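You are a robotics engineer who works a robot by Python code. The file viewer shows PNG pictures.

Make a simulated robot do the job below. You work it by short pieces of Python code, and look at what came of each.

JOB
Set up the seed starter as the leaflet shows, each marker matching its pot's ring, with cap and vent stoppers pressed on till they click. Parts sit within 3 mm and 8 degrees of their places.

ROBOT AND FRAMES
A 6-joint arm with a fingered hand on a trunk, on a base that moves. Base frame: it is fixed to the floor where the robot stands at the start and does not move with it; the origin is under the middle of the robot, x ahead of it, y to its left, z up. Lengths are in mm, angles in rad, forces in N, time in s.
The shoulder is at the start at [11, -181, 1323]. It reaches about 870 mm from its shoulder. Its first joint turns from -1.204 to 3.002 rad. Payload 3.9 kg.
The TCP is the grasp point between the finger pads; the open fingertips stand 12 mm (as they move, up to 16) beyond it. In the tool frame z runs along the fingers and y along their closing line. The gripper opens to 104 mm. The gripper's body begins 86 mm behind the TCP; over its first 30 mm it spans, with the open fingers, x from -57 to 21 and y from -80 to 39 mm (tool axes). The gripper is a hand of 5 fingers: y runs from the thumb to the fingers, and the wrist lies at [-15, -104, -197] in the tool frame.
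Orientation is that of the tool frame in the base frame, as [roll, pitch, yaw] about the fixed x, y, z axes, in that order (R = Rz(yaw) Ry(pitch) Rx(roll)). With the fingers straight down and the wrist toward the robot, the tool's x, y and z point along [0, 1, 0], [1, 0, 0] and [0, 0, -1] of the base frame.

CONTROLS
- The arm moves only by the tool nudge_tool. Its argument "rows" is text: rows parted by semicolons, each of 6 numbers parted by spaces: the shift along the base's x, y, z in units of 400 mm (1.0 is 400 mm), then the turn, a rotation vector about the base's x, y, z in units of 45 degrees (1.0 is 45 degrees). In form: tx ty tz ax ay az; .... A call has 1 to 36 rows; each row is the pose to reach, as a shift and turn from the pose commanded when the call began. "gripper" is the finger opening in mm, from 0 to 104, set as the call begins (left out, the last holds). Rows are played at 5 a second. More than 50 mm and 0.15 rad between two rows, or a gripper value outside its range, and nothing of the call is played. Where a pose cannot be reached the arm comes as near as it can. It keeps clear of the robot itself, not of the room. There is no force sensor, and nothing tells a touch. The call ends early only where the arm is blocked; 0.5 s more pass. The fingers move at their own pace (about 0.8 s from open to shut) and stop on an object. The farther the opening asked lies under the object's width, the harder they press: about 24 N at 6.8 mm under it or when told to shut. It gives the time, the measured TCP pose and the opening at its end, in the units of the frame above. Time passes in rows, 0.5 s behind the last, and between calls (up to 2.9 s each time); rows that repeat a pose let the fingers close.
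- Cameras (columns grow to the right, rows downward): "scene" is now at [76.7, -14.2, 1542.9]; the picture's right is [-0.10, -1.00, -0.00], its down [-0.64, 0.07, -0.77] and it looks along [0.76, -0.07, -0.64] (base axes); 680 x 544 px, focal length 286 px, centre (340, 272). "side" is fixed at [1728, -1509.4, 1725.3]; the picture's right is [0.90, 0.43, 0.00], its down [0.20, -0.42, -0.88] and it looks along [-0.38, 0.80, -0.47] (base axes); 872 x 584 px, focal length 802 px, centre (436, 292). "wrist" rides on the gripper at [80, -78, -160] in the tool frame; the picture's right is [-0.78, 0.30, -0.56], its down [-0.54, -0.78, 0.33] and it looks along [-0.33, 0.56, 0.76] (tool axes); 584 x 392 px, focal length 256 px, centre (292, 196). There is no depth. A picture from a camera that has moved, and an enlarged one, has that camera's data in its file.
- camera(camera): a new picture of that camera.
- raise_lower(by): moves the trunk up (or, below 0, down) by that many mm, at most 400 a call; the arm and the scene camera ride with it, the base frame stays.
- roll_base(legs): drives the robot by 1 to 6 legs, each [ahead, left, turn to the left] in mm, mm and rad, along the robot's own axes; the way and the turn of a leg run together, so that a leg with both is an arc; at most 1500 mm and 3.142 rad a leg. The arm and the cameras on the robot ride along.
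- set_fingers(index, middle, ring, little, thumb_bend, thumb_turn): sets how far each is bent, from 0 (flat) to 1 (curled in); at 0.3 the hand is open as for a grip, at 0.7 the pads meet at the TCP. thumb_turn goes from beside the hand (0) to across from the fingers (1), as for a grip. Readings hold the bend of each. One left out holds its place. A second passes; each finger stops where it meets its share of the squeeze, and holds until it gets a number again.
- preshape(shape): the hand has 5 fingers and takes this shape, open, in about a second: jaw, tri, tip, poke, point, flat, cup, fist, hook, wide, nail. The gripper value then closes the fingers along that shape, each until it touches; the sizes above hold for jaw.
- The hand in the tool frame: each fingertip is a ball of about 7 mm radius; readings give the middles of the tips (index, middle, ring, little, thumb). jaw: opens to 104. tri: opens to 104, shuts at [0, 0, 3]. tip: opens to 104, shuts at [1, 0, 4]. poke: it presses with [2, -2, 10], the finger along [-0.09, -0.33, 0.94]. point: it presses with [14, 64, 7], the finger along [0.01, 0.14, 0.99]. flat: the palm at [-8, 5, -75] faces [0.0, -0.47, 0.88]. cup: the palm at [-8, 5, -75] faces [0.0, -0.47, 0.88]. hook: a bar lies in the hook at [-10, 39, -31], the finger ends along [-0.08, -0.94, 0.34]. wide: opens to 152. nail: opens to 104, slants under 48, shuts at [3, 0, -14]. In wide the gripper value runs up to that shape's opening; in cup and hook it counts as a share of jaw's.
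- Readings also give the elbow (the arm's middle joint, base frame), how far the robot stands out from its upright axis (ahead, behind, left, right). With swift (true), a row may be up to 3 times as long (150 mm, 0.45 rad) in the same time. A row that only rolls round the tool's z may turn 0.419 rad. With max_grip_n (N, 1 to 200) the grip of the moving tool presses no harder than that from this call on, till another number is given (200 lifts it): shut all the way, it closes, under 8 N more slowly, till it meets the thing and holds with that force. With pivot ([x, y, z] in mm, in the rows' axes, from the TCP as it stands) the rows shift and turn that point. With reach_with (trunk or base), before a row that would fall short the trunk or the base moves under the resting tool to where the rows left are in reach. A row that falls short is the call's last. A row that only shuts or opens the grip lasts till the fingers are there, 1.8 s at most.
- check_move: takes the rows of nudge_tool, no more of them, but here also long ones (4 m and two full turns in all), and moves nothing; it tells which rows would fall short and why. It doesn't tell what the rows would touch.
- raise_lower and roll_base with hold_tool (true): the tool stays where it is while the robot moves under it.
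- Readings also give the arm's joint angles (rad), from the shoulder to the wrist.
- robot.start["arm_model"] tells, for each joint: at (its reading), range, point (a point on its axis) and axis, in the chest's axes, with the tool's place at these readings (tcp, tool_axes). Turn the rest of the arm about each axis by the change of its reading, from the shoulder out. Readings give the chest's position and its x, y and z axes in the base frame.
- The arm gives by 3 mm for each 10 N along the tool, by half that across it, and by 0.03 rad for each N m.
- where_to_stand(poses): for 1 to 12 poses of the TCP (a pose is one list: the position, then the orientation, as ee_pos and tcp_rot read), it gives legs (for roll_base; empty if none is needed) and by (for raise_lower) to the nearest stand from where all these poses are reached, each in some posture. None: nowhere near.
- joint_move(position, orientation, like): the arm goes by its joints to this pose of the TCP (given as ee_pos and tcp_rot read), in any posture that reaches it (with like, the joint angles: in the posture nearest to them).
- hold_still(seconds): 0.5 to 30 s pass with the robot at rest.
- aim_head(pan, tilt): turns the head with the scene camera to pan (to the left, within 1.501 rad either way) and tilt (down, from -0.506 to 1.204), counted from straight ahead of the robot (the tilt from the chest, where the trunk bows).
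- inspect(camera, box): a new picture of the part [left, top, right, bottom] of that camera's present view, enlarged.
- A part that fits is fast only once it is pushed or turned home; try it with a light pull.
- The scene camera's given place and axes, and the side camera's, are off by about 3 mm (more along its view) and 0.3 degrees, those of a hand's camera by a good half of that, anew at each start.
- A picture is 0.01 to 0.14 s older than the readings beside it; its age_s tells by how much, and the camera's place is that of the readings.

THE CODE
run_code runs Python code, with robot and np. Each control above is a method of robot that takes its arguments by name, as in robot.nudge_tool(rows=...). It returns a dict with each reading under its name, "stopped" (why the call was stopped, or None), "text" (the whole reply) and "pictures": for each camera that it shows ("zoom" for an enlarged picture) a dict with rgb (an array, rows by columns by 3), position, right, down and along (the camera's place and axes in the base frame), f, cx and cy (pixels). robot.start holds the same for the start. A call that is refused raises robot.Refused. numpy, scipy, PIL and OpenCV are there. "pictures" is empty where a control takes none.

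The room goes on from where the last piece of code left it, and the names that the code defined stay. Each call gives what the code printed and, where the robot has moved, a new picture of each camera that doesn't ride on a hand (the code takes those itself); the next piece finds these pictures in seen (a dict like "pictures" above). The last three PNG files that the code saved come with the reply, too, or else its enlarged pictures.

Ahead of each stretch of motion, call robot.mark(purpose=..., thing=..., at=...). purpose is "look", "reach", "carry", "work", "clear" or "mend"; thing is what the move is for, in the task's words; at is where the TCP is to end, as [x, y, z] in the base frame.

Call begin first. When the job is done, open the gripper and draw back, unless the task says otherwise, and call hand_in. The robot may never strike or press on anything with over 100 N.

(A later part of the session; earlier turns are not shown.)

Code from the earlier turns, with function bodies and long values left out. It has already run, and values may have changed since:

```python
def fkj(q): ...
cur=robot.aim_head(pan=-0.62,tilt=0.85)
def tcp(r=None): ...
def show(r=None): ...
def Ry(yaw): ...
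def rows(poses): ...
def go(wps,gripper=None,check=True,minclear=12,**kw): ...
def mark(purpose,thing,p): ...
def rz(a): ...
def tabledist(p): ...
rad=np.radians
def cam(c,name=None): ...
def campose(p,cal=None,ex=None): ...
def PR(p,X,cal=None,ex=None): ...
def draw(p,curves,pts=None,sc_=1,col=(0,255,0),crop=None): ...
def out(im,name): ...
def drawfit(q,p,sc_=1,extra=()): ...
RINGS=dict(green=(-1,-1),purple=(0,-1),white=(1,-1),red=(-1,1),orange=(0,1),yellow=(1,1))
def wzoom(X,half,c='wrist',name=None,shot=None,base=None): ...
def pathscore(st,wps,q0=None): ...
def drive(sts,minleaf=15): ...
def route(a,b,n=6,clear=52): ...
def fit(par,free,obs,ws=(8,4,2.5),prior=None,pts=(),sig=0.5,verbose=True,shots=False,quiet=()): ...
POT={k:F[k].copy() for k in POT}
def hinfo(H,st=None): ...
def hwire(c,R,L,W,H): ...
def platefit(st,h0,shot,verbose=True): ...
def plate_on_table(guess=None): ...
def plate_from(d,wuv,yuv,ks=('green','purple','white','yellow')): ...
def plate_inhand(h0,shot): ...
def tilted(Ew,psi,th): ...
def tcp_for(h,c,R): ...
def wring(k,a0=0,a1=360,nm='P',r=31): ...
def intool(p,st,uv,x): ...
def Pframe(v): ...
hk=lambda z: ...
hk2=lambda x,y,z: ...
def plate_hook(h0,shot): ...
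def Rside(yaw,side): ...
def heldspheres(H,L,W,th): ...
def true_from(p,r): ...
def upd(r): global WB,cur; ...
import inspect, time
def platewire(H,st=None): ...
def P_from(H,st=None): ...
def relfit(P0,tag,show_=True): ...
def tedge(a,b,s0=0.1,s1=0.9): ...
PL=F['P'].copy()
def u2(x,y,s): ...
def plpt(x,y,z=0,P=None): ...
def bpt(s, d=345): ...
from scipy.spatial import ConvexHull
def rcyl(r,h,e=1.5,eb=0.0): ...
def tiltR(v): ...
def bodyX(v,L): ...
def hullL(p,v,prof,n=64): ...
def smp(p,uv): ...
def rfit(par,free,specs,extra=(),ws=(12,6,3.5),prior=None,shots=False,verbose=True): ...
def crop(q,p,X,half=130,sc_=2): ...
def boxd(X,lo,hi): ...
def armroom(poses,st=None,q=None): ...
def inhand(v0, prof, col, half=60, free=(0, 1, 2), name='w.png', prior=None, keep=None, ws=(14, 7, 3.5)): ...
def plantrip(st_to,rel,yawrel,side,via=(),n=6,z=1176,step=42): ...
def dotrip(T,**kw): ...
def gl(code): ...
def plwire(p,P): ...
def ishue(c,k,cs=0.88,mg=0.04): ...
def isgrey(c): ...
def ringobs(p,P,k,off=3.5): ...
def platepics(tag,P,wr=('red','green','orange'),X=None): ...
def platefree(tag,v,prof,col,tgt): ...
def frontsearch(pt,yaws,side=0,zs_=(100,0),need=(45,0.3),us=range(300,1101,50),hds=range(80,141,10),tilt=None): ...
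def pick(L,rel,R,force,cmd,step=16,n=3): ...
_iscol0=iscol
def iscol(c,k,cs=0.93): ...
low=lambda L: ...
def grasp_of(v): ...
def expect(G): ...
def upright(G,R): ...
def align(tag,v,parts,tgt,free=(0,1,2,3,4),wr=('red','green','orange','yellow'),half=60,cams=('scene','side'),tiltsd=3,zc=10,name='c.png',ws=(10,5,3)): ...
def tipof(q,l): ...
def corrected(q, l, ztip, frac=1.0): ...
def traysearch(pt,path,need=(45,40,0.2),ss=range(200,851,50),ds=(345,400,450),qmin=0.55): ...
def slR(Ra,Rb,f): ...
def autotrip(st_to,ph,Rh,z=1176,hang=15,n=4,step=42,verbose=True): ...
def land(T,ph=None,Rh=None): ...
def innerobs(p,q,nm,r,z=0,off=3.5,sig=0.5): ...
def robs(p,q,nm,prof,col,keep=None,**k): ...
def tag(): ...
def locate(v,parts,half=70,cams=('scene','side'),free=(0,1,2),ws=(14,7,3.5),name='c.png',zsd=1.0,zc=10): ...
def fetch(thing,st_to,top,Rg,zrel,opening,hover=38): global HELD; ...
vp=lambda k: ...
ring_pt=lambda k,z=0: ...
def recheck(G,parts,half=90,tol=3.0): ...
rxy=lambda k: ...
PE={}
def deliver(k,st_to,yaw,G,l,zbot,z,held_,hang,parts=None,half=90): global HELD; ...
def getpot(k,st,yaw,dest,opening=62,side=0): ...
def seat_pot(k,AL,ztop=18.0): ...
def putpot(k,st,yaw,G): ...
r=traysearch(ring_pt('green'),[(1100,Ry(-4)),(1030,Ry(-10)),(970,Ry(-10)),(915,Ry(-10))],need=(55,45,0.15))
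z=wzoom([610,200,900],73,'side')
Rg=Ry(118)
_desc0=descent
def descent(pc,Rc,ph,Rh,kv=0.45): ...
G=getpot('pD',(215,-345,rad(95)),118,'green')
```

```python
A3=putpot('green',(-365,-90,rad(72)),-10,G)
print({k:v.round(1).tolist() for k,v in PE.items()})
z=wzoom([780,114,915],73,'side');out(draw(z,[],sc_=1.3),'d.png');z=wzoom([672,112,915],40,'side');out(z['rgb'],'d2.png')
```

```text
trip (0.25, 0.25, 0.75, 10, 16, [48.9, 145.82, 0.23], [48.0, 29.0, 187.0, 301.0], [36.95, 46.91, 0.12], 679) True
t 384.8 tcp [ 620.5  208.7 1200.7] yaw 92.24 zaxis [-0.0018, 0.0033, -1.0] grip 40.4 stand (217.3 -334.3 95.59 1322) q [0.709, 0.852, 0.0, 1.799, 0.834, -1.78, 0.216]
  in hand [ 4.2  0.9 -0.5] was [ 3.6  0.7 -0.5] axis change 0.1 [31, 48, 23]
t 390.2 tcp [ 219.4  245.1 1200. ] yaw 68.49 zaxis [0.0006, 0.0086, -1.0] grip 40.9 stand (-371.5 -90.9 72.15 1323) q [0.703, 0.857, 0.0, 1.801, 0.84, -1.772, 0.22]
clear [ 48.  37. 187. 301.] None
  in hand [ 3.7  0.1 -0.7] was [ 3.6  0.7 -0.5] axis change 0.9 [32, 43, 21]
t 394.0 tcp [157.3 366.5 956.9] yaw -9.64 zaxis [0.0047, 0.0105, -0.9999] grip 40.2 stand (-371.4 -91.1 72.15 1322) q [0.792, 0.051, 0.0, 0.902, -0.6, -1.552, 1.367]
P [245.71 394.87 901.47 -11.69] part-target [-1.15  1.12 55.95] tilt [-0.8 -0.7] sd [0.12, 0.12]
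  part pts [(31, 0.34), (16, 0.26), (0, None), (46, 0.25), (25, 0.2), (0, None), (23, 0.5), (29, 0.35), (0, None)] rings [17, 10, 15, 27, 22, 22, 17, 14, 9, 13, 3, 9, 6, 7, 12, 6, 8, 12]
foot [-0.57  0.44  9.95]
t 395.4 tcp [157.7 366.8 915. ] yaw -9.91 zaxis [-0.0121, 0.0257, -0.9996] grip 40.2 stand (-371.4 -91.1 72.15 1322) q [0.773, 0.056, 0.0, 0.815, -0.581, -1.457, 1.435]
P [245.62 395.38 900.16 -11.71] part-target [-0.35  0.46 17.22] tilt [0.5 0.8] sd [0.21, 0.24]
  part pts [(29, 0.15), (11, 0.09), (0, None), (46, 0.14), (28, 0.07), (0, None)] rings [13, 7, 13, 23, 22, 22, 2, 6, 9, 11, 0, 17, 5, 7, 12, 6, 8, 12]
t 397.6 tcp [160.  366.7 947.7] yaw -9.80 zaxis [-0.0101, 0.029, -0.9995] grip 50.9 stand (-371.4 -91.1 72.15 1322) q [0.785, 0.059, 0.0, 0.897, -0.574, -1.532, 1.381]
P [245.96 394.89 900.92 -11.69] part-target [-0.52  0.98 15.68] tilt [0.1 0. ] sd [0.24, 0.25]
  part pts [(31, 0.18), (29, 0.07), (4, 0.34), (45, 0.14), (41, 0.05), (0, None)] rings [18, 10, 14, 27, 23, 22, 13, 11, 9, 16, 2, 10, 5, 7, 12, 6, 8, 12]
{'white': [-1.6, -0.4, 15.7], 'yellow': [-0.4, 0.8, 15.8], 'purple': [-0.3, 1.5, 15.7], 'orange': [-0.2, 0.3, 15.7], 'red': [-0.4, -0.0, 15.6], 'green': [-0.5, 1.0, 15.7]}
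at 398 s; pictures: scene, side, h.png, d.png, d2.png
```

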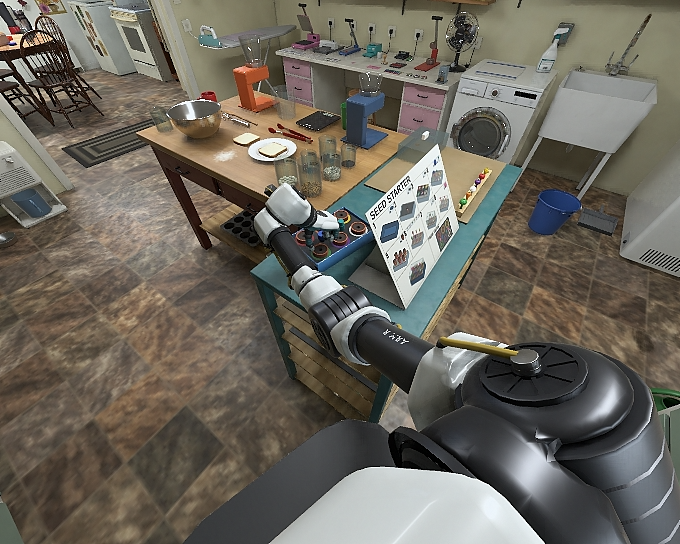

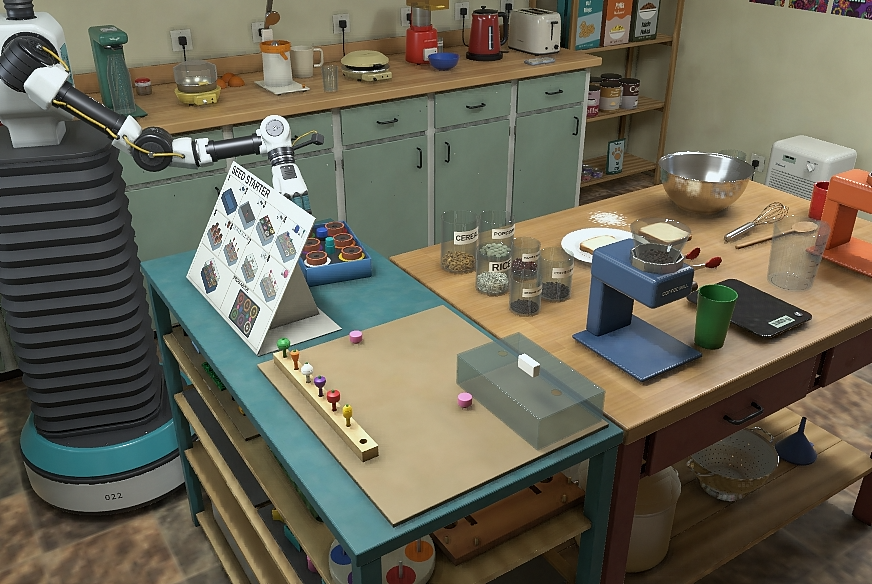

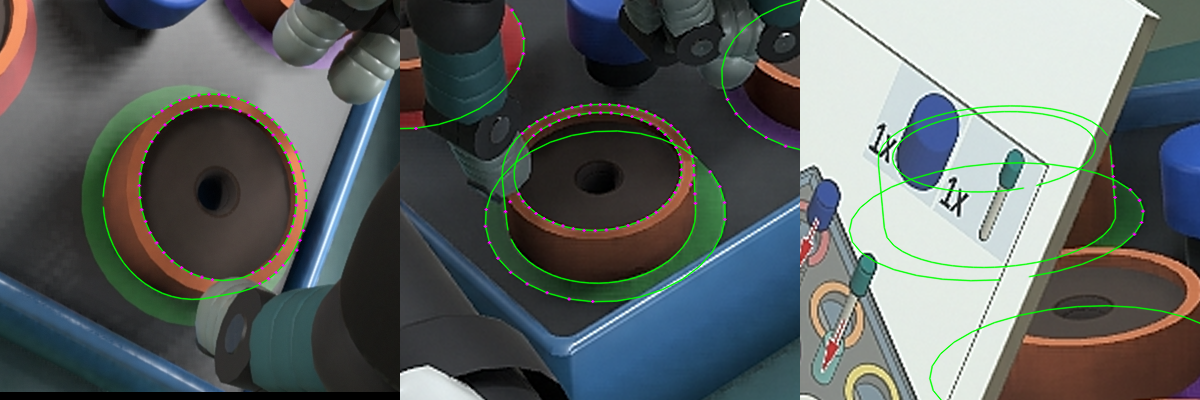

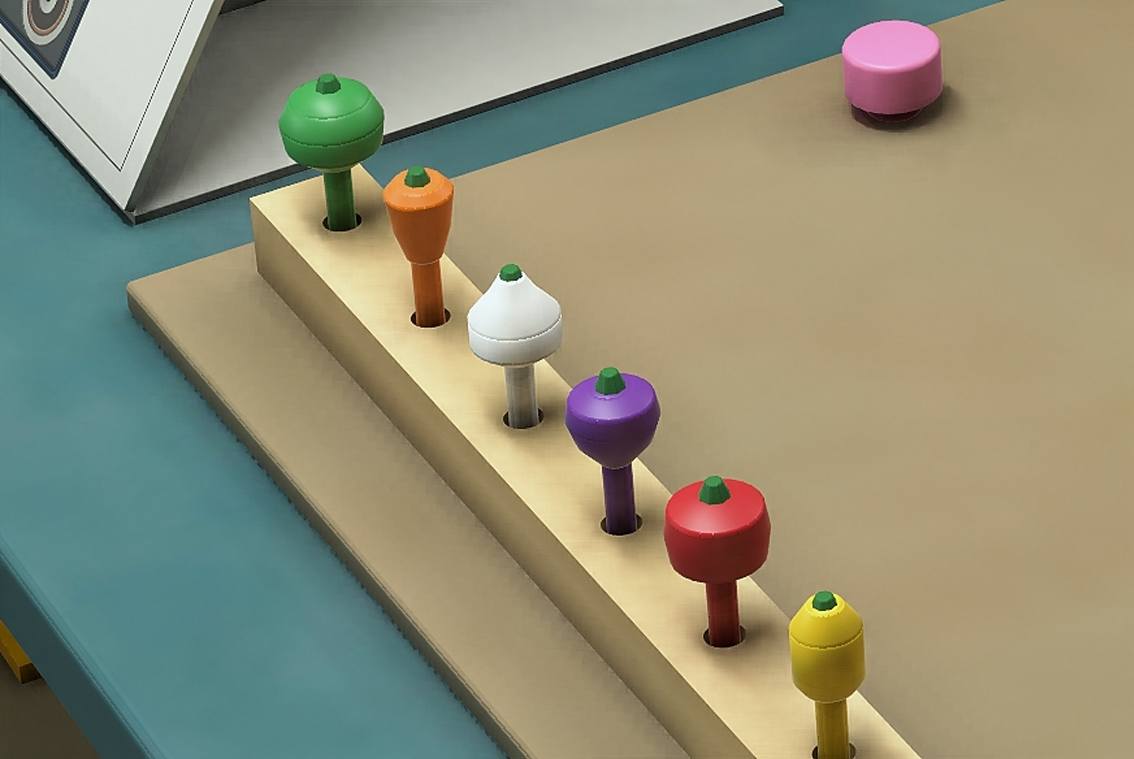

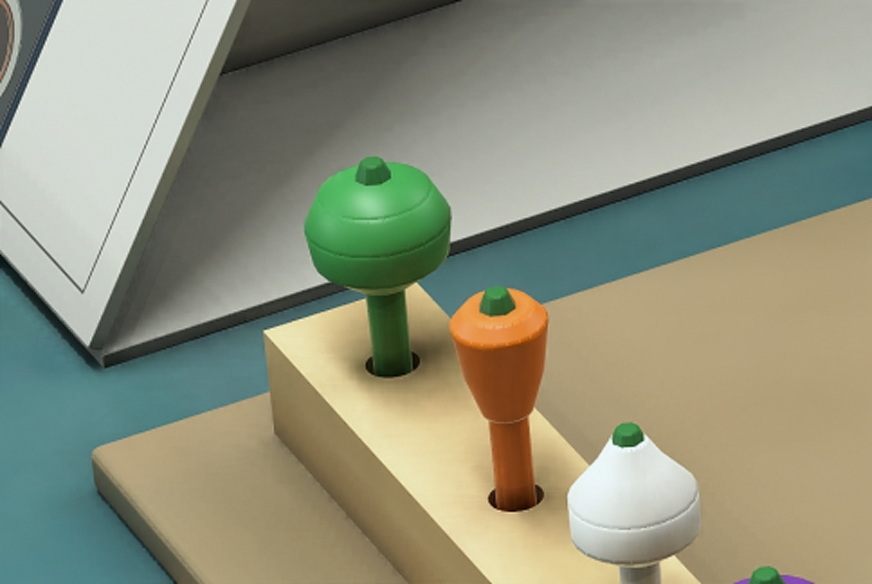

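```python
MK={k:np.array([647.5+52*i,111.3+0.93*i,931.0,0,0,0,0]) for i,k in enumerate(['green','orange','white','purple','red','yellow'])}
ZL=np.array([-3.5,-6,-9,-12,-15,-18,-21,-23.5,-26.])
guess=dict(green=[3,8,11,12.3,13,12.3,11,8,4],orange=[3,7.5,8.5,8,7.3,6.5,5.5,4.6,3.7],white=[3,5,7.5,9.5,11,11.5,11.3,10.5,4],purple=[3,8,10.5,11,10.3,9,7,5.3,3.7],red=[3,8,11.8,12.5,12.2,11.8,11.3,9,4],yellow=[3,5.5,7.5,8.5,8.5,8.5,8.3,6.5,4])
def hullW(p,v,r,n=72):
    t=np.linspace(0,2*np.pi,72,endpoint=False);N=len(ZL);B=np.zeros((N*72,3,N));Z0=np.zeros((N*72,3))
    for i in range(N):B[i*72:(i+1)*72,0,i]=np.cos(t);B[i*72:(i+1)*72,1,i]=np.sin(t);Z0[i*72:(i+1)*72,2]=ZL[i]
    uv=PR(p,v[:3]+B@r+Z0);i=ConvexHull(uv).vertices;i=np.r_[i,i[0]];s=np.r_[0,np.cumsum(np.linalg.norm(np.diff(uv[i],axis=0),axis=1))];x=np.linspace(0,s[-1],n,endpoint=False)
    j=np.clip(np.searchsorted(s,x,'right')-1,0,len(i)-2);w=(x-s[j])/(s[j+1]-s[j]);return B[i[j]]*(1-w)[:,None,None]+B[i[j+1]]*w[:,None,None],Z0[i[j]]*(1-w)[:,None]+Z0[i[j+1]]*w[:,None]
d=cam('side');PROF={};ims=[]
for k,v in MK.items():
    z=wzoom(v[:3]-[0,0,16],50,'side',base=d);q=dict(r=np.array(guess[k],float),s=np.zeros(1));rt=campose(z)[1][:,0]
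    for w in (12,8,5,4):
        B,Z0=hullW(z,v,q['r']);cen=PR(z,v[:3]-[0,0,15]);fn=lambda q,B=B,Z0=Z0:v[:3]+rt*q['s'][0]+B@q['r']+Z0
        def mask(m,z=z,k=k,cen=cen):
            dd=m-cen;dd/=np.linalg.norm(dd,axis=1,keepdims=True);return iscol(smp(z,m-5*dd),k,0.88)
        q=fit(q,['r','s'],[(z,fn,dict(mask=mask,thr=3,sig=0.3))],ws=(w,),verbose=False,prior={'r':(np.array(guess[k],float),0.8)})
    PROF[k]=list(zip(q['r'],ZL));print(k,q['r'].round(1),q['s'].round(2),q['_res']);ims.append(crop(q,z,v[:3]-[0,0,18],115,1))
out(np.hstack(ims),'c.png')
```

```text
green [ 3.   9.8 11.4 12.9 12.6 12.3 10.5  7.8  4. ] [0.08] [(55, 0.19)]
orange [3.  8.4 8.  8.  7.  6.4 5.4 4.6 3.6] [0.09] [(59, 0.26)]
white [ 3.5  5.   7.5 10.  11.  11.  11.3 10.1  4. ] [0.09] [(39, 0.52)]
purple [ 3.   8.7 10.5 10.9  9.9  8.8  7.   5.3  3.7] [-0.01] [(29, 0.46)]
red [ 3.   9.6 11.4 12.5 11.8 11.8 10.5  7.3  4. ] [0.04] [(56, 0.64)]
yellow [3.  6.7 8.1 8.5 7.9 8.5 7.9 6.5 3.8] [-0.01] [(64, 0.27)]
at 398 s; pictures: c.png
```

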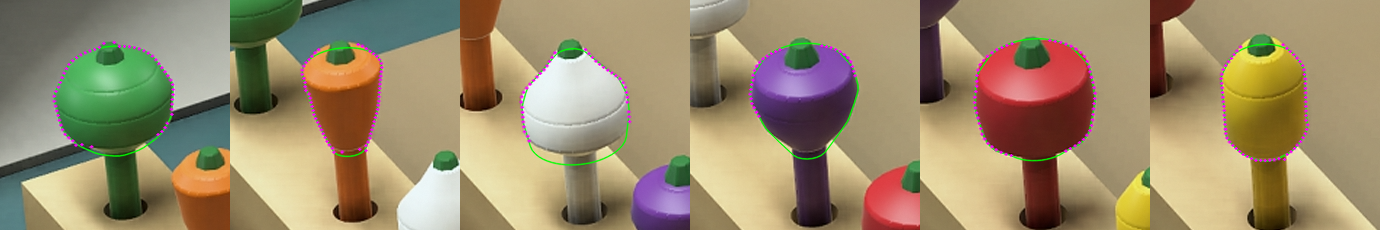

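```python
guess['white']=[3.4,5,7.8,10.3,11.3,11.0,7.5,3.6,3.0];guess['green']=[3,9.8,11.4,12.8,12.7,12,9.6,5.5,3];guess['purple']=[3,8.7,10.6,10.9,10,8.6,6.3,4,2.5];ims=[]
for k in('white','green','purple'):
    v=MK[k];z=wzoom(v[:3]-[0,0,16],50,'side',base=d);q=dict(r=np.array(guess[k],float),s=np.zeros(1));rt=campose(z)[1][:,0]
    for w in (8,5,4):
        B,Z0=hullW(z,v,q['r']);cen=PR(z,v[:3]-[0,0,15]);fn=lambda q,B=B,Z0=Z0:v[:3]+rt*q['s'][0]+B@q['r']+Z0
        def mask(m,z=z,k=k,cen=cen):
            dd=m-cen;dd/=np.linalg.norm(dd,axis=1,keepdims=True);return iscol(smp(z,m-5*dd),k,0.85)
        q=fit(q,['r','s'],[(z,fn,dict(mask=mask,thr=3,sig=0.3))],ws=(w,),verbose=False,prior={'r':(np.array(guess[k],float),0.5)})
    PROF[k]=list(zip(q['r'],ZL));print(k,q['r'].round(1),q['_res']);ims.append(crop(q,z,v[:3]-[0,0,18],115,1))
out(np.hstack(ims),'c.png')
HELD=[];MS={}
for k,yws in dict(green=[0,15,30],purple=[0,10,20],white=[-10,0],red=[15,30,45],orange=[0,15,30],yellow=[0,15]).items():
    best=[]
    for yw in yws:
        r=traysearch(ring_pt(k),[(1120,Ry(yw+6)),(1050,Ry(yw)),(990,Ry(yw)),(945,Ry(yw))],need=(52,45,0.2),ss=range(100,801,50),qmin=0.62)
        best+=[(x[0]-3*yw,yw)+x[1:] for x in r if x[3]<=105][:1]
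    best.sort();print(k,best[:2]);MS[k]=best
for k in MK:
    print(k,frontsearch([*MK[k][:2],920],[60,75,90,105],zs_=(250,180,100,0),us=range(-50,601,50),need=(45,0.2),hds=range(80,111,10))[:3])
```

```text
white [ 3.4  5.   7.8 10.1 11.  11.1  7.5  3.6  3.6] [(48, 0.61)]
green [ 3.   9.8 11.4 12.9 12.5 12.5  9.8  5.5  2.7] [(60, 0.22)]
purple [ 3.   8.7 10.5 10.9  9.9  8.6  6.3  4.   2.5] [(31, 0.42)]
green [(30, 30, -99, -331, 105, [64.55, 75.95, 0.33, 0.69], [610.0, -430.0]), (205, 15, -229, -258, 95, [88.03, 71.21, 0.27, 0.76], [592.0, -441.0])]
purple [(370, 0, -293, -182, 85, [62.81, 85.46, 0.28, 0.68], [580.0, -482.0]), (402, 10, -340, -211, 95, [52.61, 117.47, 0.38, 0.67], [513.0, -624.0])]
white [(842, -10, -400, 108, 55, [53.51, 68.55, 0.35, 0.87], [599.0, -455.0])]
red [(185, 45, -264, -223, 105, [62.98, 111.4, 0.47, 0.88], [538.0, -599.0]), (230, 30, -264, -223, 105, [77.93, 112.04, 0.42, 0.72], [538.0, -599.0])]
orange [(425, 15, -333, -91, 85, [61.7, 97.39, 0.42, 0.73], [576.0, -539.0]), (442, 30, -386, -105, 95, [53.5, 132.82, 0.55, 0.75], [483.0, -685.0])]
yellow [(730, 0, -345, 108, 55, [58.72, 65.85, 0.43, 0.75], [644.0, -376.0]), (755, 15, -345, 158, 45, [63.78, 46.74, 0.43, 0.89], [664.0, -294.0])]
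green [(-50, -50, 90, 60, [49.07, 143.24, 0.55, 0.79], [456.0, -698.0]), (0, 0, 90, 60, [49.08, 137.37, 0.54, 1.14], [456.0, -648.0]), (0, 0, 90, 75, [58.19, 142.6, 0.58, 1.06], [456.0, -648.0])]
orange [(0, 0, 90, 60, [78.58, 143.71, 0.55, 0.76], [457.0, -700.0]), (50, 50, 90, 60, [78.58, 137.36, 0.54, 1.13], [457.0, -650.0]), (50, 50, 90, 75, [103.74, 142.6, 0.57, 1.04], [457.0, -650.0])]
white [(100, 100, 90, 60, [97.65, 137.37, 0.54, 1.11], [458.0, -652.0]), (100, 100, 90, 75, [123.24, 142.63, 0.56, 1.02], [458.0, -652.0]), (100, 100, 90, 90, [149.74, 147.59, 0.48, 0.82], [458.0, -652.0])]
purple [(150, 150, 90, 60, [132.08, 137.4, 0.53, 1.1], [459.0, -654.0]), (150, 150, 90, 75, [155.84, 142.67, 0.56, 1.01], [459.0, -654.0]), (150, 150, 90, 90, [182.47, 147.97, 0.48, 0.79], [459.0, -654.0])]
red [(200, 200, 90, 60, [174.18, 137.44, 0.53, 1.08], [460.0, -656.0]), (200, 200, 90, 75, [195.9, 142.75, 0.55, 0.99], [460.0, -656.0]), (200, 200, 90, 90, [221.81, 148.43, 0.47, 0.76], [460.0, -656.0])]
yellow [(250, 250, 90, 60, [220.06, 137.5, 0.53, 1.06], [461.0, -658.0]), (250, 250, 90, 75, [240.1, 142.86, 0.55, 0.96], [461.0, -658.0]), (250, 250, 90, 90, [265.12, 149.01, 0.47, 0.72], [461.0, -658.0])]
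at 398 s; pictures: c.png
```

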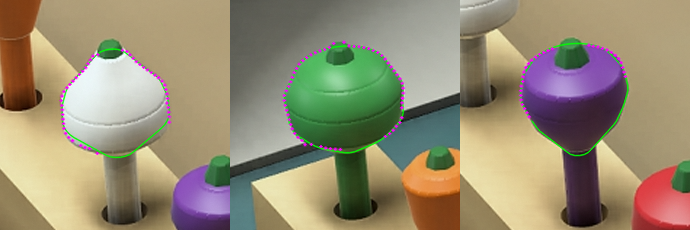

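```python
ZG=dict(green=-15,orange=-11,white=-17,purple=-12,red=-14,yellow=-16);RM={k:max(r_ for r_,_ in PROF[k]) for k in PROF}
ML=[62.7]
def mparts(k,zlo=-42,tip=False):
    st_=[(3.5,-25),(3.5,-ML[0]+2.5),(2.3,-ML[0])]
    return [(PROF[k],k,lambda L:(L[:,2]<-4.5)&(L[:,2]>-23)),(st_,'stem' if k=='white' else k,lambda L:(L[:,2]<-29)&((L[:,2]>zlo)|tip))]
_route0=route
def route(a,b,n=4,clear=52):
    if np.hypot(a[0]-b[0],a[1]-b[1])<330:
        m_=np.array([(a[0]+b[0])/2,(a[1]+b[1])/2]);d_=tabledist(m_)
        if d_>335:return [tuple(b[:3])]
        c_=np.clip(m_,[0,0],[1149,545]);m_=c_+(m_-c_)*345/d_;return [(m_[0],m_[1],(a[2]+b[2])/2),tuple(b[:3])]
    if b[1]<-300 and a[1]>b[1] and b[0]>a[0] or a[1]<-300 and a[0]>0: return _route0(a,b,n,clear)
    r_=_route0((max(a[0],1),min(a[1],-301),a[2]),b,n,clear);return r_
def getmarker(k,st,yaw,force=6):
    Rg=Ry(yaw);v=MK[k];rel=np.array([2.2,0.8,3.4+ZG[k]])
    fetch(k+' marker',st,v[:3]-Rg[:,0]*2.2,Rg,rel[2],round(2*RM[k]+17),hover=40)
    L=locate(v,mparts(k,-38),half=55,name=None,zc=16);assert np.linalg.norm(L['o'][:3]-v[:3])<3.5 and L['_res'][0][0]>15
    pick(L,rel,Rg,force,2);assert 5<cur['grip_width']<2*RM[k]+1
    mark('carry',k+' marker',ring_pt(k,45));p,R=tcp();go([(p+[0,0,42],R)],step=15,slow_end=15)
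    G=dict(rel=rel,ax=Rg.T@[0,0,1.])
    L2=locate(expect(G),mparts(k,-56),half=70,free=(0,1,2,3,4),zsd=5,zc=28);assert np.linalg.norm(L2['_G']['rel']-G['rel'])<4.5;return L2['_G']
G=getmarker('white',(125,-345,rad(88)),65)
```

```text
trip (0.5, 0.25, 0.45, 9, 10, [47.91, 51.88, 0.12], [51.0, 37.0, 191.0, 299.0], [78.97, 117.83, 0.14], 590) True
t 400.0 tcp [ 259.   270.4 1177.3] yaw 4.67 zaxis [-0.0092, 0.0182, -0.9998] grip 38.9 stand (-371.4 -91.1 72.15 1322) q [0.925, 0.412, 0.0, 1.4, -0.246, -1.916, 0.766]
t 406.0 tcp [ 636.6  165.7 1175.5] yaw 19.96 zaxis [-0.0157, 0.0153, -0.9998] grip 38.9 stand (124.4 -348.7 87.22 1323) q [0.925, 0.414, 0.0, 1.396, -0.244, -1.915, 0.768]
clear [ 51.  45. 191. 299.] None
t 408.5 tcp [751.5 112.2 957.7] yaw 64.99 zaxis [-0.0036, 0.0013, -1.0] grip 38.9 stand (124.3 -348.6 87.22 1322) q [0.33, 0.862, 0.0, 1.295, 0.689, -1.077, 0.206]
  part [751.03 112.77 931.95   0.     0.  ] hand corr [ 0.  -0.3 -0.8] in tool [ 0.71  0.61 24.87] [(32, 0.84), (50, 0.59), (37, 0.71), (0, None), (11, 0.19), (6, 1.43)]
t 409.9 tcp [754.3 111.5 919. ] yaw 65.08 zaxis [0.0083, 0.0018, -1.0] grip 38.9 stand (124.3 -348.6 87.22 1322) q [0.326, 0.806, 0.0, 1.21, 0.651, -0.99, 0.159]
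t 411.9 tcp [754.3 111.6 919.4] yaw 65.08 zaxis [0.0085, 0.0021, -1.0] grip 13.2 stand (124.3 -348.6 87.22 1322) q [0.326, 0.806, 0.0, 1.21, 0.651, -0.991, 0.159]
   tips [[9.6, 14.2, 3.9], [-8.9, 11.8, 3.9], [0.3, -17.1, 3.4]] [0.64, 0.66, 0.98, 0.99, 0.64, 1.0]
t 413.1 tcp [753.4 112.3 961.3] yaw 64.97 zaxis [0.0073, 0.0027, -1.0] grip 12.9 stand (124.3 -348.6 87.22 1322) q [0.328, 0.866, 0.0, 1.306, 0.681, -1.077, 0.209]
  part [750.65 111.98 972.53   2.34  -3.05] hand corr [-0.7 -0.4 -0.5] in tool [  1.85  -0.81 -11.79] [(6, 0.3), (26, 0.61), (1, 0.03), (10, 0.07), (31, 0.5), (37, 1.07)]
at 413 s; pictures: scene, side, c.png
```

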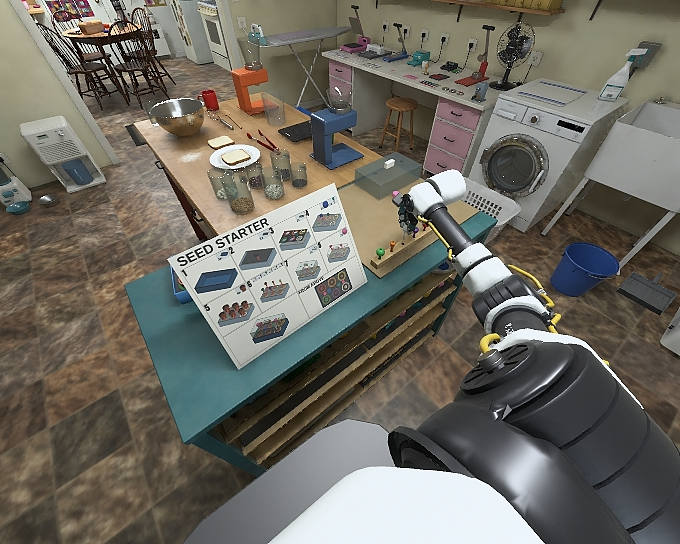

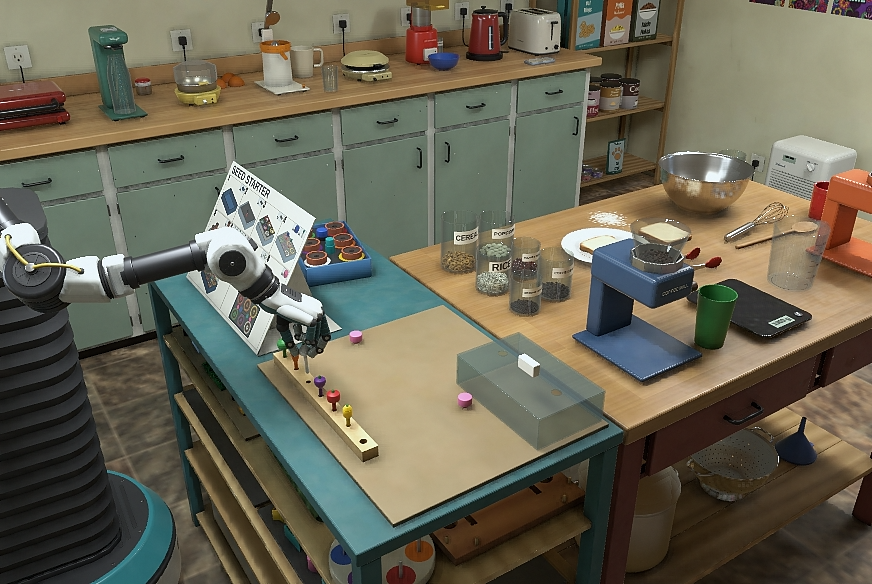

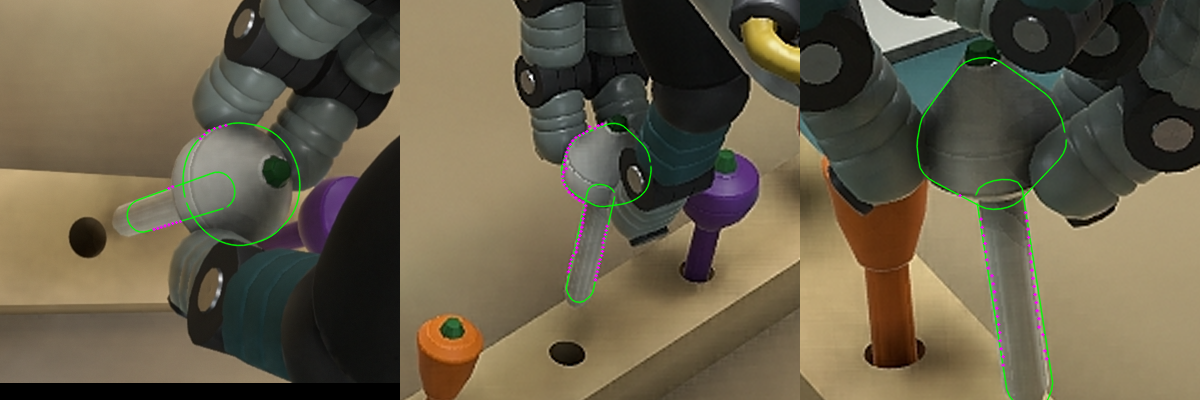

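```python
def capsules():
    t=np.array(cur['fingertips']);C_=[]
    for i in (0,1):
        a=t[i];b=a+[(1,-1)[i],10,-12];c=a+[(2,-2)[i],18,-36];d_=a+[(3,-3)[i],5,-75];C_+=[(a,b,8),(b,c,9.5),(c,d_,10)]
    a=t[4];b=a+[0,-11,-19];c=a+[0,-21,-44];d_=a+[0,-22,-80];C_+=[(a,b,9.5),(b,c,10.5),(c,d_,17)]
    C_+=[(t[2],t[2]+[0,12,22],9),(t[2]+[0,12,22],t[2]+[-2,42,20],10),(t[3],t[3]+[0,10,20],9),(t[3]+[0,10,20],t[3]+[-3,38,20],10)]
    p,R=tcp();return [(p+R@a,p+R@b,r_) for a,b,r_ in C_]
def occl(p,X,front=True):
    o=campose(p)[0];D=X-o;L_=np.linalg.norm(D,axis=1);D=D/L_[:,None];hit=np.zeros(len(X),bool)
    for a,b,r_ in capsules():
        for s_ in np.linspace(0,1,7):
            c=a+(b-a)*s_-o;t_=D@c;d_=np.sqrt(np.maximum(0,c@c-t_*t_));hit|=(d_<r_)&((t_<L_+3)|(not front))
    return hit
def iscol(c,k,cs=0.93):
    if k in('stem','white'):
        ch=(c+4)/(c+4).sum(1,keepdims=True)-1/3;return (np.linalg.norm(ch,axis=1)<0.06)&(c.mean(1)>38)
    return _iscol0(c,k,cs)
def robs(p,q,nm,prof,col,keep=None,off=4,sig=0.6):
    if col=='inner':return innerobs(p,q,nm,prof)
    v=np.array(q[nm],float);L=hullL(p,v,prof);kp=np.ones(len(L),bool) if keep is None else keep(L);X=bodyX(v,L);gr=col in('stem','white')
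    kp=kp&~occl(p,X,front=not gr)
    uv=PR(p,X);t=np.roll(uv,-1,0)-np.roll(uv,1,0);d=np.stack([t[:,1],-t[:,0]],1);d/=np.linalg.norm(d,axis=1,keepdims=True);d*=np.sign(((uv-uv.mean(0))*d).sum())
    off=min(off,max(2,0.22*np.ptp(uv,axis=0).min()))
    def mask(m):
        a=smp(p,m-off*d);b=smp(p,m+off*d);return iscol(a,col)&(~iscol(b,col)|(np.abs(a-b).max(1)>(18 if gr else 45)))&kp
    return (p,lambda q:bodyX(q[nm],L),dict(mask=mask,thr=3,sig=sig))
PTIP=[(1.8,0),(2.9,-3.5)]
def mparts(k,zlo=-42):
    st_=[(3.4,-25),(3.4,-ML[0]+2.5),(2.3,-ML[0])]
    P_=[(PROF[k],k,lambda L:(L[:,2]<-4.5)&(L[:,2]>-23)),(st_,'stem' if k=='white' else k,lambda L:(L[:,2]<-29)&(L[:,2]>zlo))]
    return P_+([(PTIP,'green',lambda L:L[:,2]>-3)] if k!='green' else [])
L2=locate(expect(G),mparts('white',-56),half=70,free=(0,1,2,3,4),zsd=5,zc=32,ws=(12,8,5,3));G=L2['_G']
```

```text
part [746.88 110.19 976.58   2.    -1.58] hand corr [ 0.1 -0.4 -1.2] in tool [  5.16  -4.25 -16.51] [(28, 0.82), (12, 1.62), (16, 0.77), (17, 0.21), (32, 0.45), (35, 0.66), (21, 0.27), (25, 0.39), (5, 0.44)]
at 413 s; pictures: c.png
```

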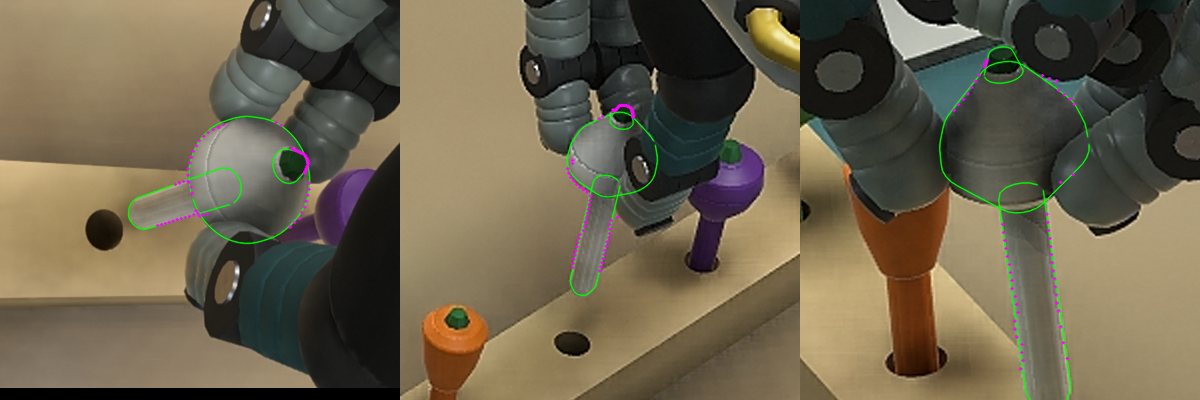

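```python
def bodyX(v,L):
    L=np.array(L,float);rr=np.hypot(L[:,0],L[:,1]);k=1+(v[5] if len(v)>5 else 0)*(rr>4.5)/np.maximum(rr,1)
    z=L[:,2]+((v[6] if len(v)>6 else 0)*(L[:,2]<-6))
    return v[:3]+np.stack([L[:,0]*k,L[:,1]*k,z],1)@tiltR(v).T
G0=dict(rel=np.array([2.5,-1.0,-12.6]),ax=G['ax'])
L2=locate(expect(G0),mparts('white',-56),half=70,free=(0,1,2,3,4,5),zsd=0.5,zc=32,ws=(12,8,5,3));G=L2['_G'];print(L2['o'][5])
z=wzoom(L2['o'][:3]-[0,0,50],30,'side');out(draw(z,[bodyX(L2['o'],hullL(z,L2['o'],mparts('white')[1][0]))])[100:500,250:620],'d.png')
```

```text
part [748.6  110.96 974.1    1.82  -1.1 ] hand corr [ 0.  -0.3 -1.1] in tool [  3.88  -2.91 -14.  ] [(25, 0.75), (13, 1.58), (14, 0.82), (14, 0.05), (32, 0.41), (37, 0.54), (23, 0.27), (25, 0.31), (8, 0.7)]
0.29456562660332086
at 413 s; pictures: c.png, d.png
```

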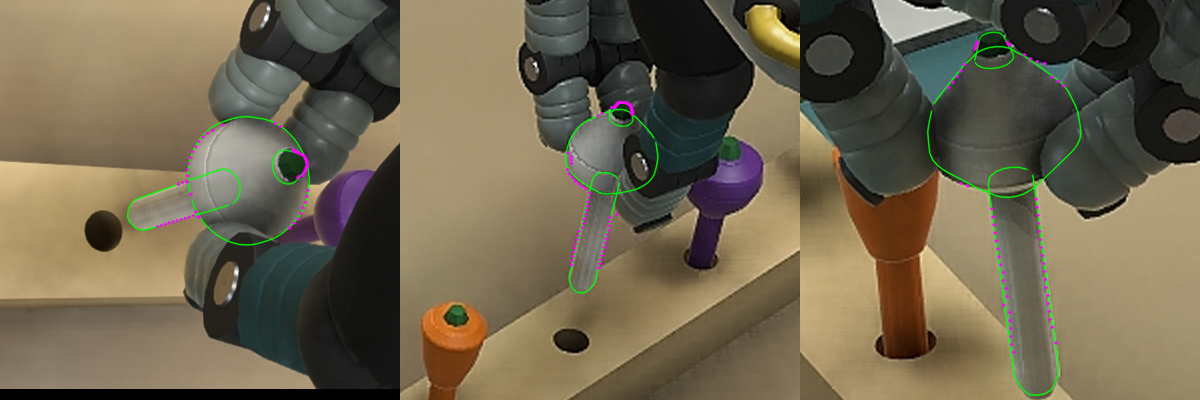

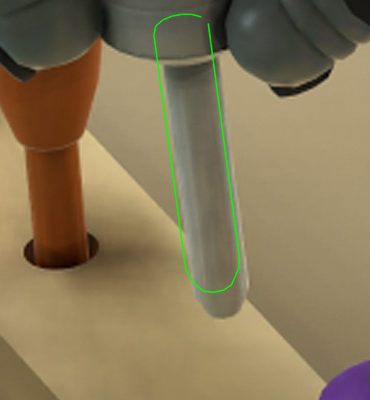

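```python
EXC=dict(side=np.array([.4,.4,.4,.3,.3,.3]),scene=np.array([1,1,1,.7,.7,.7]),wrist=np.array([1.3,1.3,1.3,1.,1.,1.]))
exec(inspect.getsource(fit).replace("prior[k]=(0,EXS)","prior[k]=(0,EXC[o[0]['cam']])"))
PTIP=[(2.0,0),(3.0,-3.5)]
L2=locate(expect(G0),mparts('white',-70),half=70,free=(0,1,2,3,4,5),zsd=1,zc=32,ws=(12,8,5,3),name=None);G=L2['_G']
def recheck(G,parts,half=90,tol=3.0,zc=10,zsd=5):
    v=expect(G);z=wzoom(v[:3]-[0,0,zc],half,'wrist',base=WB)
    q=rfit(dict(o=v),[('o',[0,1,2,3,4])],[(z,'o',*pt) for pt in parts],ws=(14,7,3.5),verbose=False,prior={'o':(v,[5,5,zsd,3,3,1,1])});g=grasp_of(q['o'])
    print('  in hand',g['rel'].round(1),'was',G['rel'].round(1),'axis change %.1f'%np.degrees(np.linalg.norm(g['ax']-G['ax'])),[r_[0] for r_ in q['_res']]);out(drawfit(q,z),'h.png')
    assert np.linalg.norm(g['rel']-G['rel'])<tol and q['_res'][0][0]>8;return g
def hole(k): 
    e=rz(-rad(PL[3]))@np.r_[PE[k][:2],0];return (RINGS[k][0]*80+e[0],RINGS[k][1]*42+e[1])
def bring(k,st_to,yaw,G):
    global HELD
    HELD=[(2,0,z_,8) for z_ in(20,35,45)];Rn=upright(G,Ry(yaw));pn=plpt(*hole(k),16+7+ML[0])-Rn@G['rel'];T=autotrip(st_to,pn,Rn,z=1205,hang=53);assert T and T['ok']
    go(T['wps'],step=T['step'],rstep=0.135);g=recheck(G,mparts(k,-70),70,tol=3.5,zc=25,zsd=0.5)
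    drive(T['sts']);g=recheck(G,mparts(k,-70),70,tol=3.5,zc=25,zsd=0.5)
    Rn=upright(g,Ry(yaw));pn=plpt(*hole(k),16+7+ML[0])-Rn@g['rel'];land(T,pn,Rn)
    AL=align(tag(),expect(g),mparts(k,-70),hole(k),free=(0,1,2,3,4,5),half=80,zc=27,wr=tuple(RINGS),ws=(14,9,5,3));print('tip',tipof(AL,ML[0]));return AL
AL=bring('white',(-400,108,rad(55)),-10,G)
```

```text
part [750.1  111.09 972.74   1.85  -1.21] hand corr [ 0.5 -0.6 -0.7] in tool [  3.1   -2.11 -12.21] [(26, 0.6), (14, 1.15), (14, 0.81), (22, 0.06), (46, 0.39), (49, 0.63), (23, 0.43), (25, 0.38), (13, 0.33)]
trip (0.75, 0.5, 0.75, 10, 9, [78.05, 134.99, 0.23], [50.0, 28.0, 187.0, 266.0], [46.68, 75.06, 0.24], 781) True
t 415.8 tcp [ 645.5  194.5 1205.3] yaw 43.85 zaxis [-0.0096, -0.0095, -0.9999] grip 13.2 stand (124.3 -348.6 87.22 1322) q [1.026, 0.471, 0.0, 1.328, -0.009, -1.81, 0.419]
  in hand [  4.   -2.  -13.2] was [  3.1  -2.1 -12.2] axis change 1.1 [28, 40, 14]
t 421.6 tcp [ 331.   291.1 1205.4] yaw 11.76 zaxis [-0.0135, -0.0031, -0.9999] grip 13.1 stand (-400.1 105.6 55.37 1322) q [1.026, 0.471, 0.0, 1.328, -0.009, -1.808, 0.422]
clear [ 50.  36. 187. 266.] None
  in hand [  3.7  -1.9 -13.2] was [  3.1  -2.1 -12.2] axis change 0.6 [24, 38, 3]
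t 424.1 tcp [315.8 331.8 973. ] yaw -9.82 zaxis [-0.0189, 0.0059, -0.9998] grip 13.2 stand (-400.0 105.5 55.37 1322) q [0.756, 0.271, 0.0, 1.014, -0.321, -1.422, 0.979]
P [245.8  394.5  900.99 -11.69] part-target [ 0.97 -2.7  82.21] tilt [0.9 0. ] sd [0.11, 0.12, 0.05]
  part pts [(27, 0.44), (11, 0.23), (0, None), (31, 0.28), (24, 0.46), (50, 0.19), (19, 0.38), (0, None), (0, None)] rings [22, 17, 19, 26, 10, 6, 3, 14, 15, 7, 0, 7, 11, 6, 7, 12]
tip [ 0.93 -1.77 19.52]
at 424 s; pictures: scene, side, h.png, c.png
```

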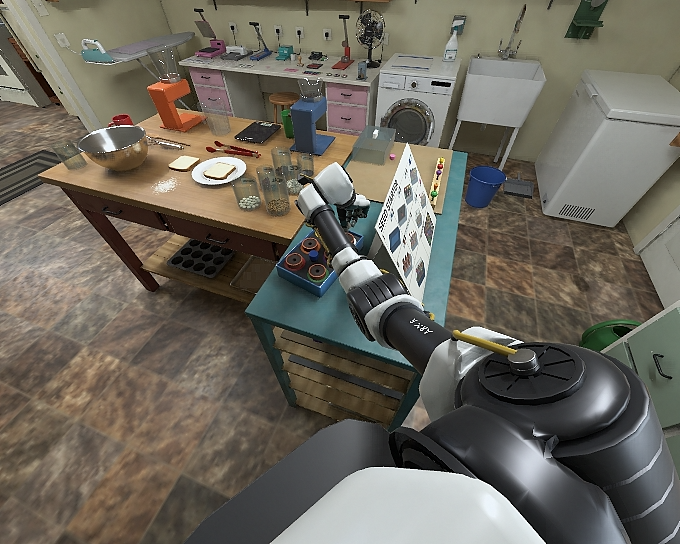

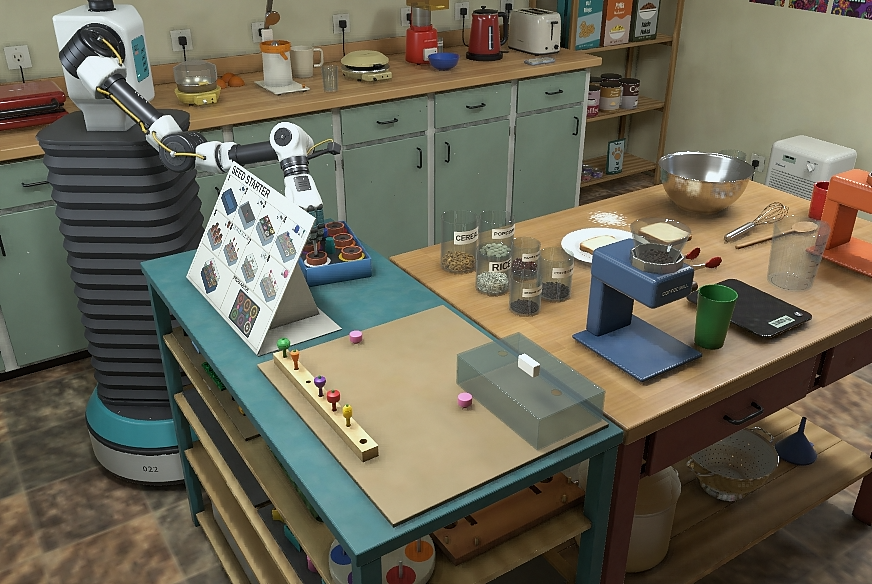

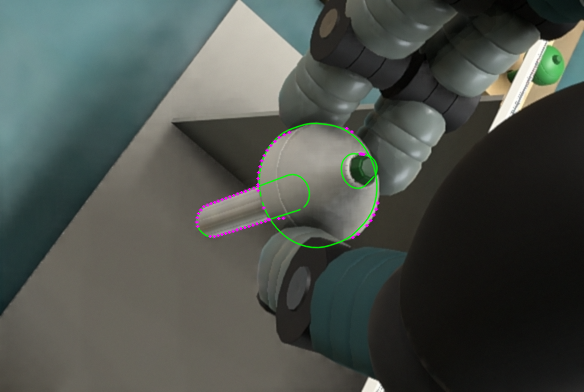

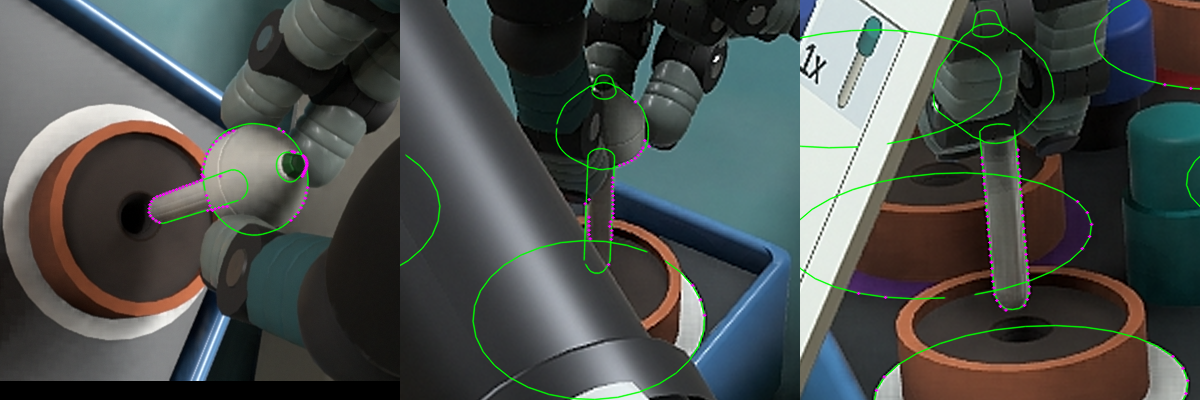

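```python
G=grasp_of(AL['o']);pa,Ra=corrected(AL,ML[0],16.5);pb,Rb=corrected(AL,ML[0],-1.5)
upd(robot.nudge_tool(rows=rows([(pa,Ra),(pa-[0,0,2],Ra),(pa-[0,0,6],Ra),(pa-[0,0,12],Ra),(pa-[0,0,16],Ra),(pb,Rb)])));show()
def mcheck(k,v,depth,name='c.png',free=(0,1,2,3,4)):
    A=align(tag(),v,mparts(k,-(ML[0]-depth-6)),hole(k),free=free,half=75,zc=22,wr=tuple(RINGS),ws=(10,6,3),name=name);print('tip',tipof(A,ML[0]));return A
v=expect(G);v[5]=AL['o'][5];A2=mcheck('white',v,14);print(grasp_of(A2['o'])['rel'],G['rel'])
```

```text
t 425.6 tcp [312.7 336.3 952.7] yaw -9.83 zaxis [-0.0174, -0.0085, -0.9998] grip 13.2 stand (-400.0 105.5 55.37 1322) q [0.754, 0.253, 0.0, 0.949, -0.349, -1.37, 1.004]
P [245.03 394.79 900.37 -11.67] part-target [-0.13  1.1  62.91] tilt [-0.4  0.1] sd [0.23, 0.21]
  part pts [(23, 0.56), (10, 1.34), (0, None), (12, 0.61), (6, 0.54), (19, 0.21), (18, 0.45), (3, 2.79), (0, None)] rings [20, 13, 20, 25, 7, 6, 5, 14, 9, 1, 0, 5, 11, 7, 7, 12]
tip [-0.22  0.65  0.21]
[  1.79  -0.02 -10.59] [  2.14  -1.39 -10.18]
at 426 s; pictures: scene, side, c.png
```

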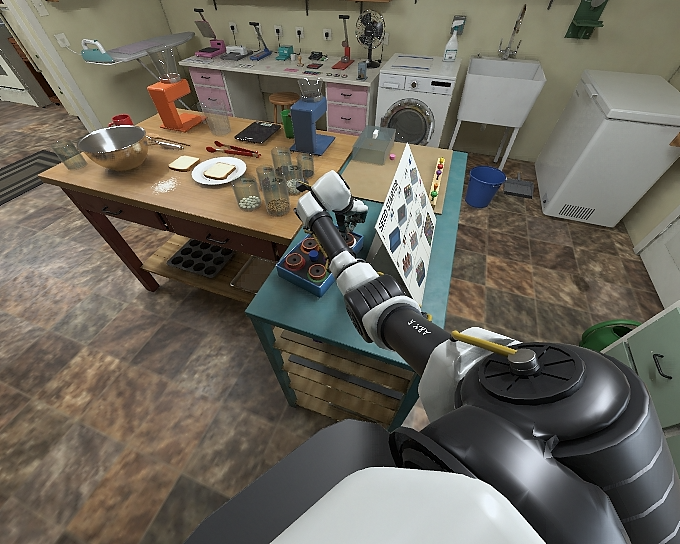

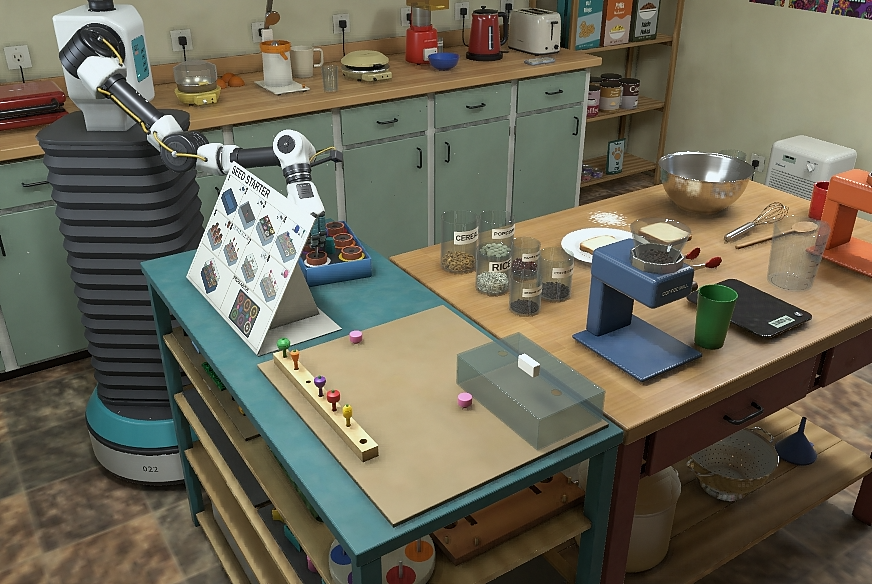

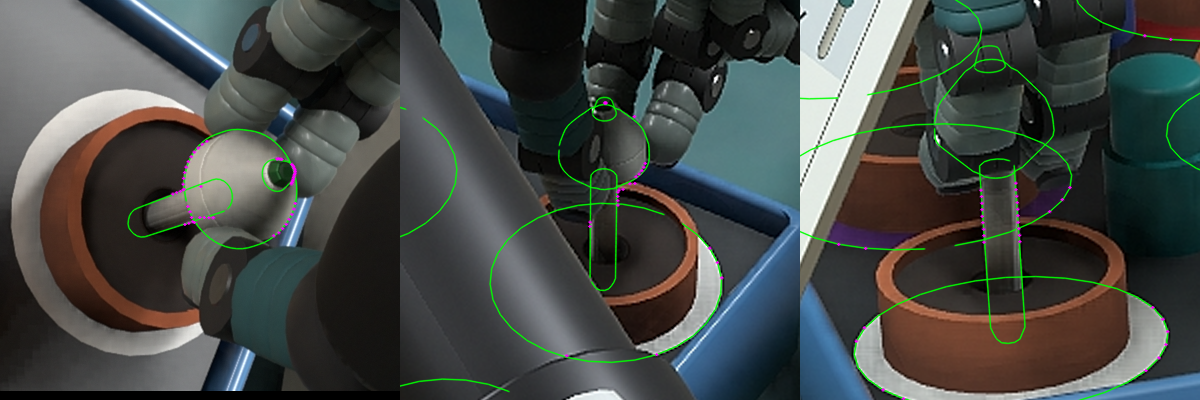

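```python
G=grasp_of(A2['o']);p,R=tcp();e=A2['_e']
upd(robot.nudge_tool(rows=rows([(p+[0,-0.5,-2.5],R),(p+[0,-0.8,-5],R)])));show()
v=expect(G);v[5]=AL['o'][5];v[2]+=1;A2=mcheck('white',v,18);print(grasp_of(A2['o'])['rel'],G['rel'])
```

```text
t 426.4 tcp [314.1 335.4 947.4] yaw -9.79 zaxis [-0.019, -0.0084, -0.9998] grip 13.2 stand (-400.0 105.5 55.37 1322) q [0.749, 0.255, 0.0, 0.941, -0.347, -1.358, 1.009]
P [245.77 394.81 900.74 -11.67] part-target [-0.27 -0.39 57.18] tilt [0.2 0.7] sd [0.27, 0.24]
  part pts [(28, 0.47), (12, 0.56), (0, None), (7, 0.65), (0, None), (13, 0.31), (24, 0.22), (0, None), (0, None)] rings [17, 12, 20, 24, 6, 5, 4, 14, 10, 1, 0, 2, 11, 7, 7, 12]
tip [-1.08 -0.2  -5.52]
[  1.12  -0.79 -10.52] [  1.79  -0.02 -10.59]
at 426 s; pictures: scene, side, c.png
```

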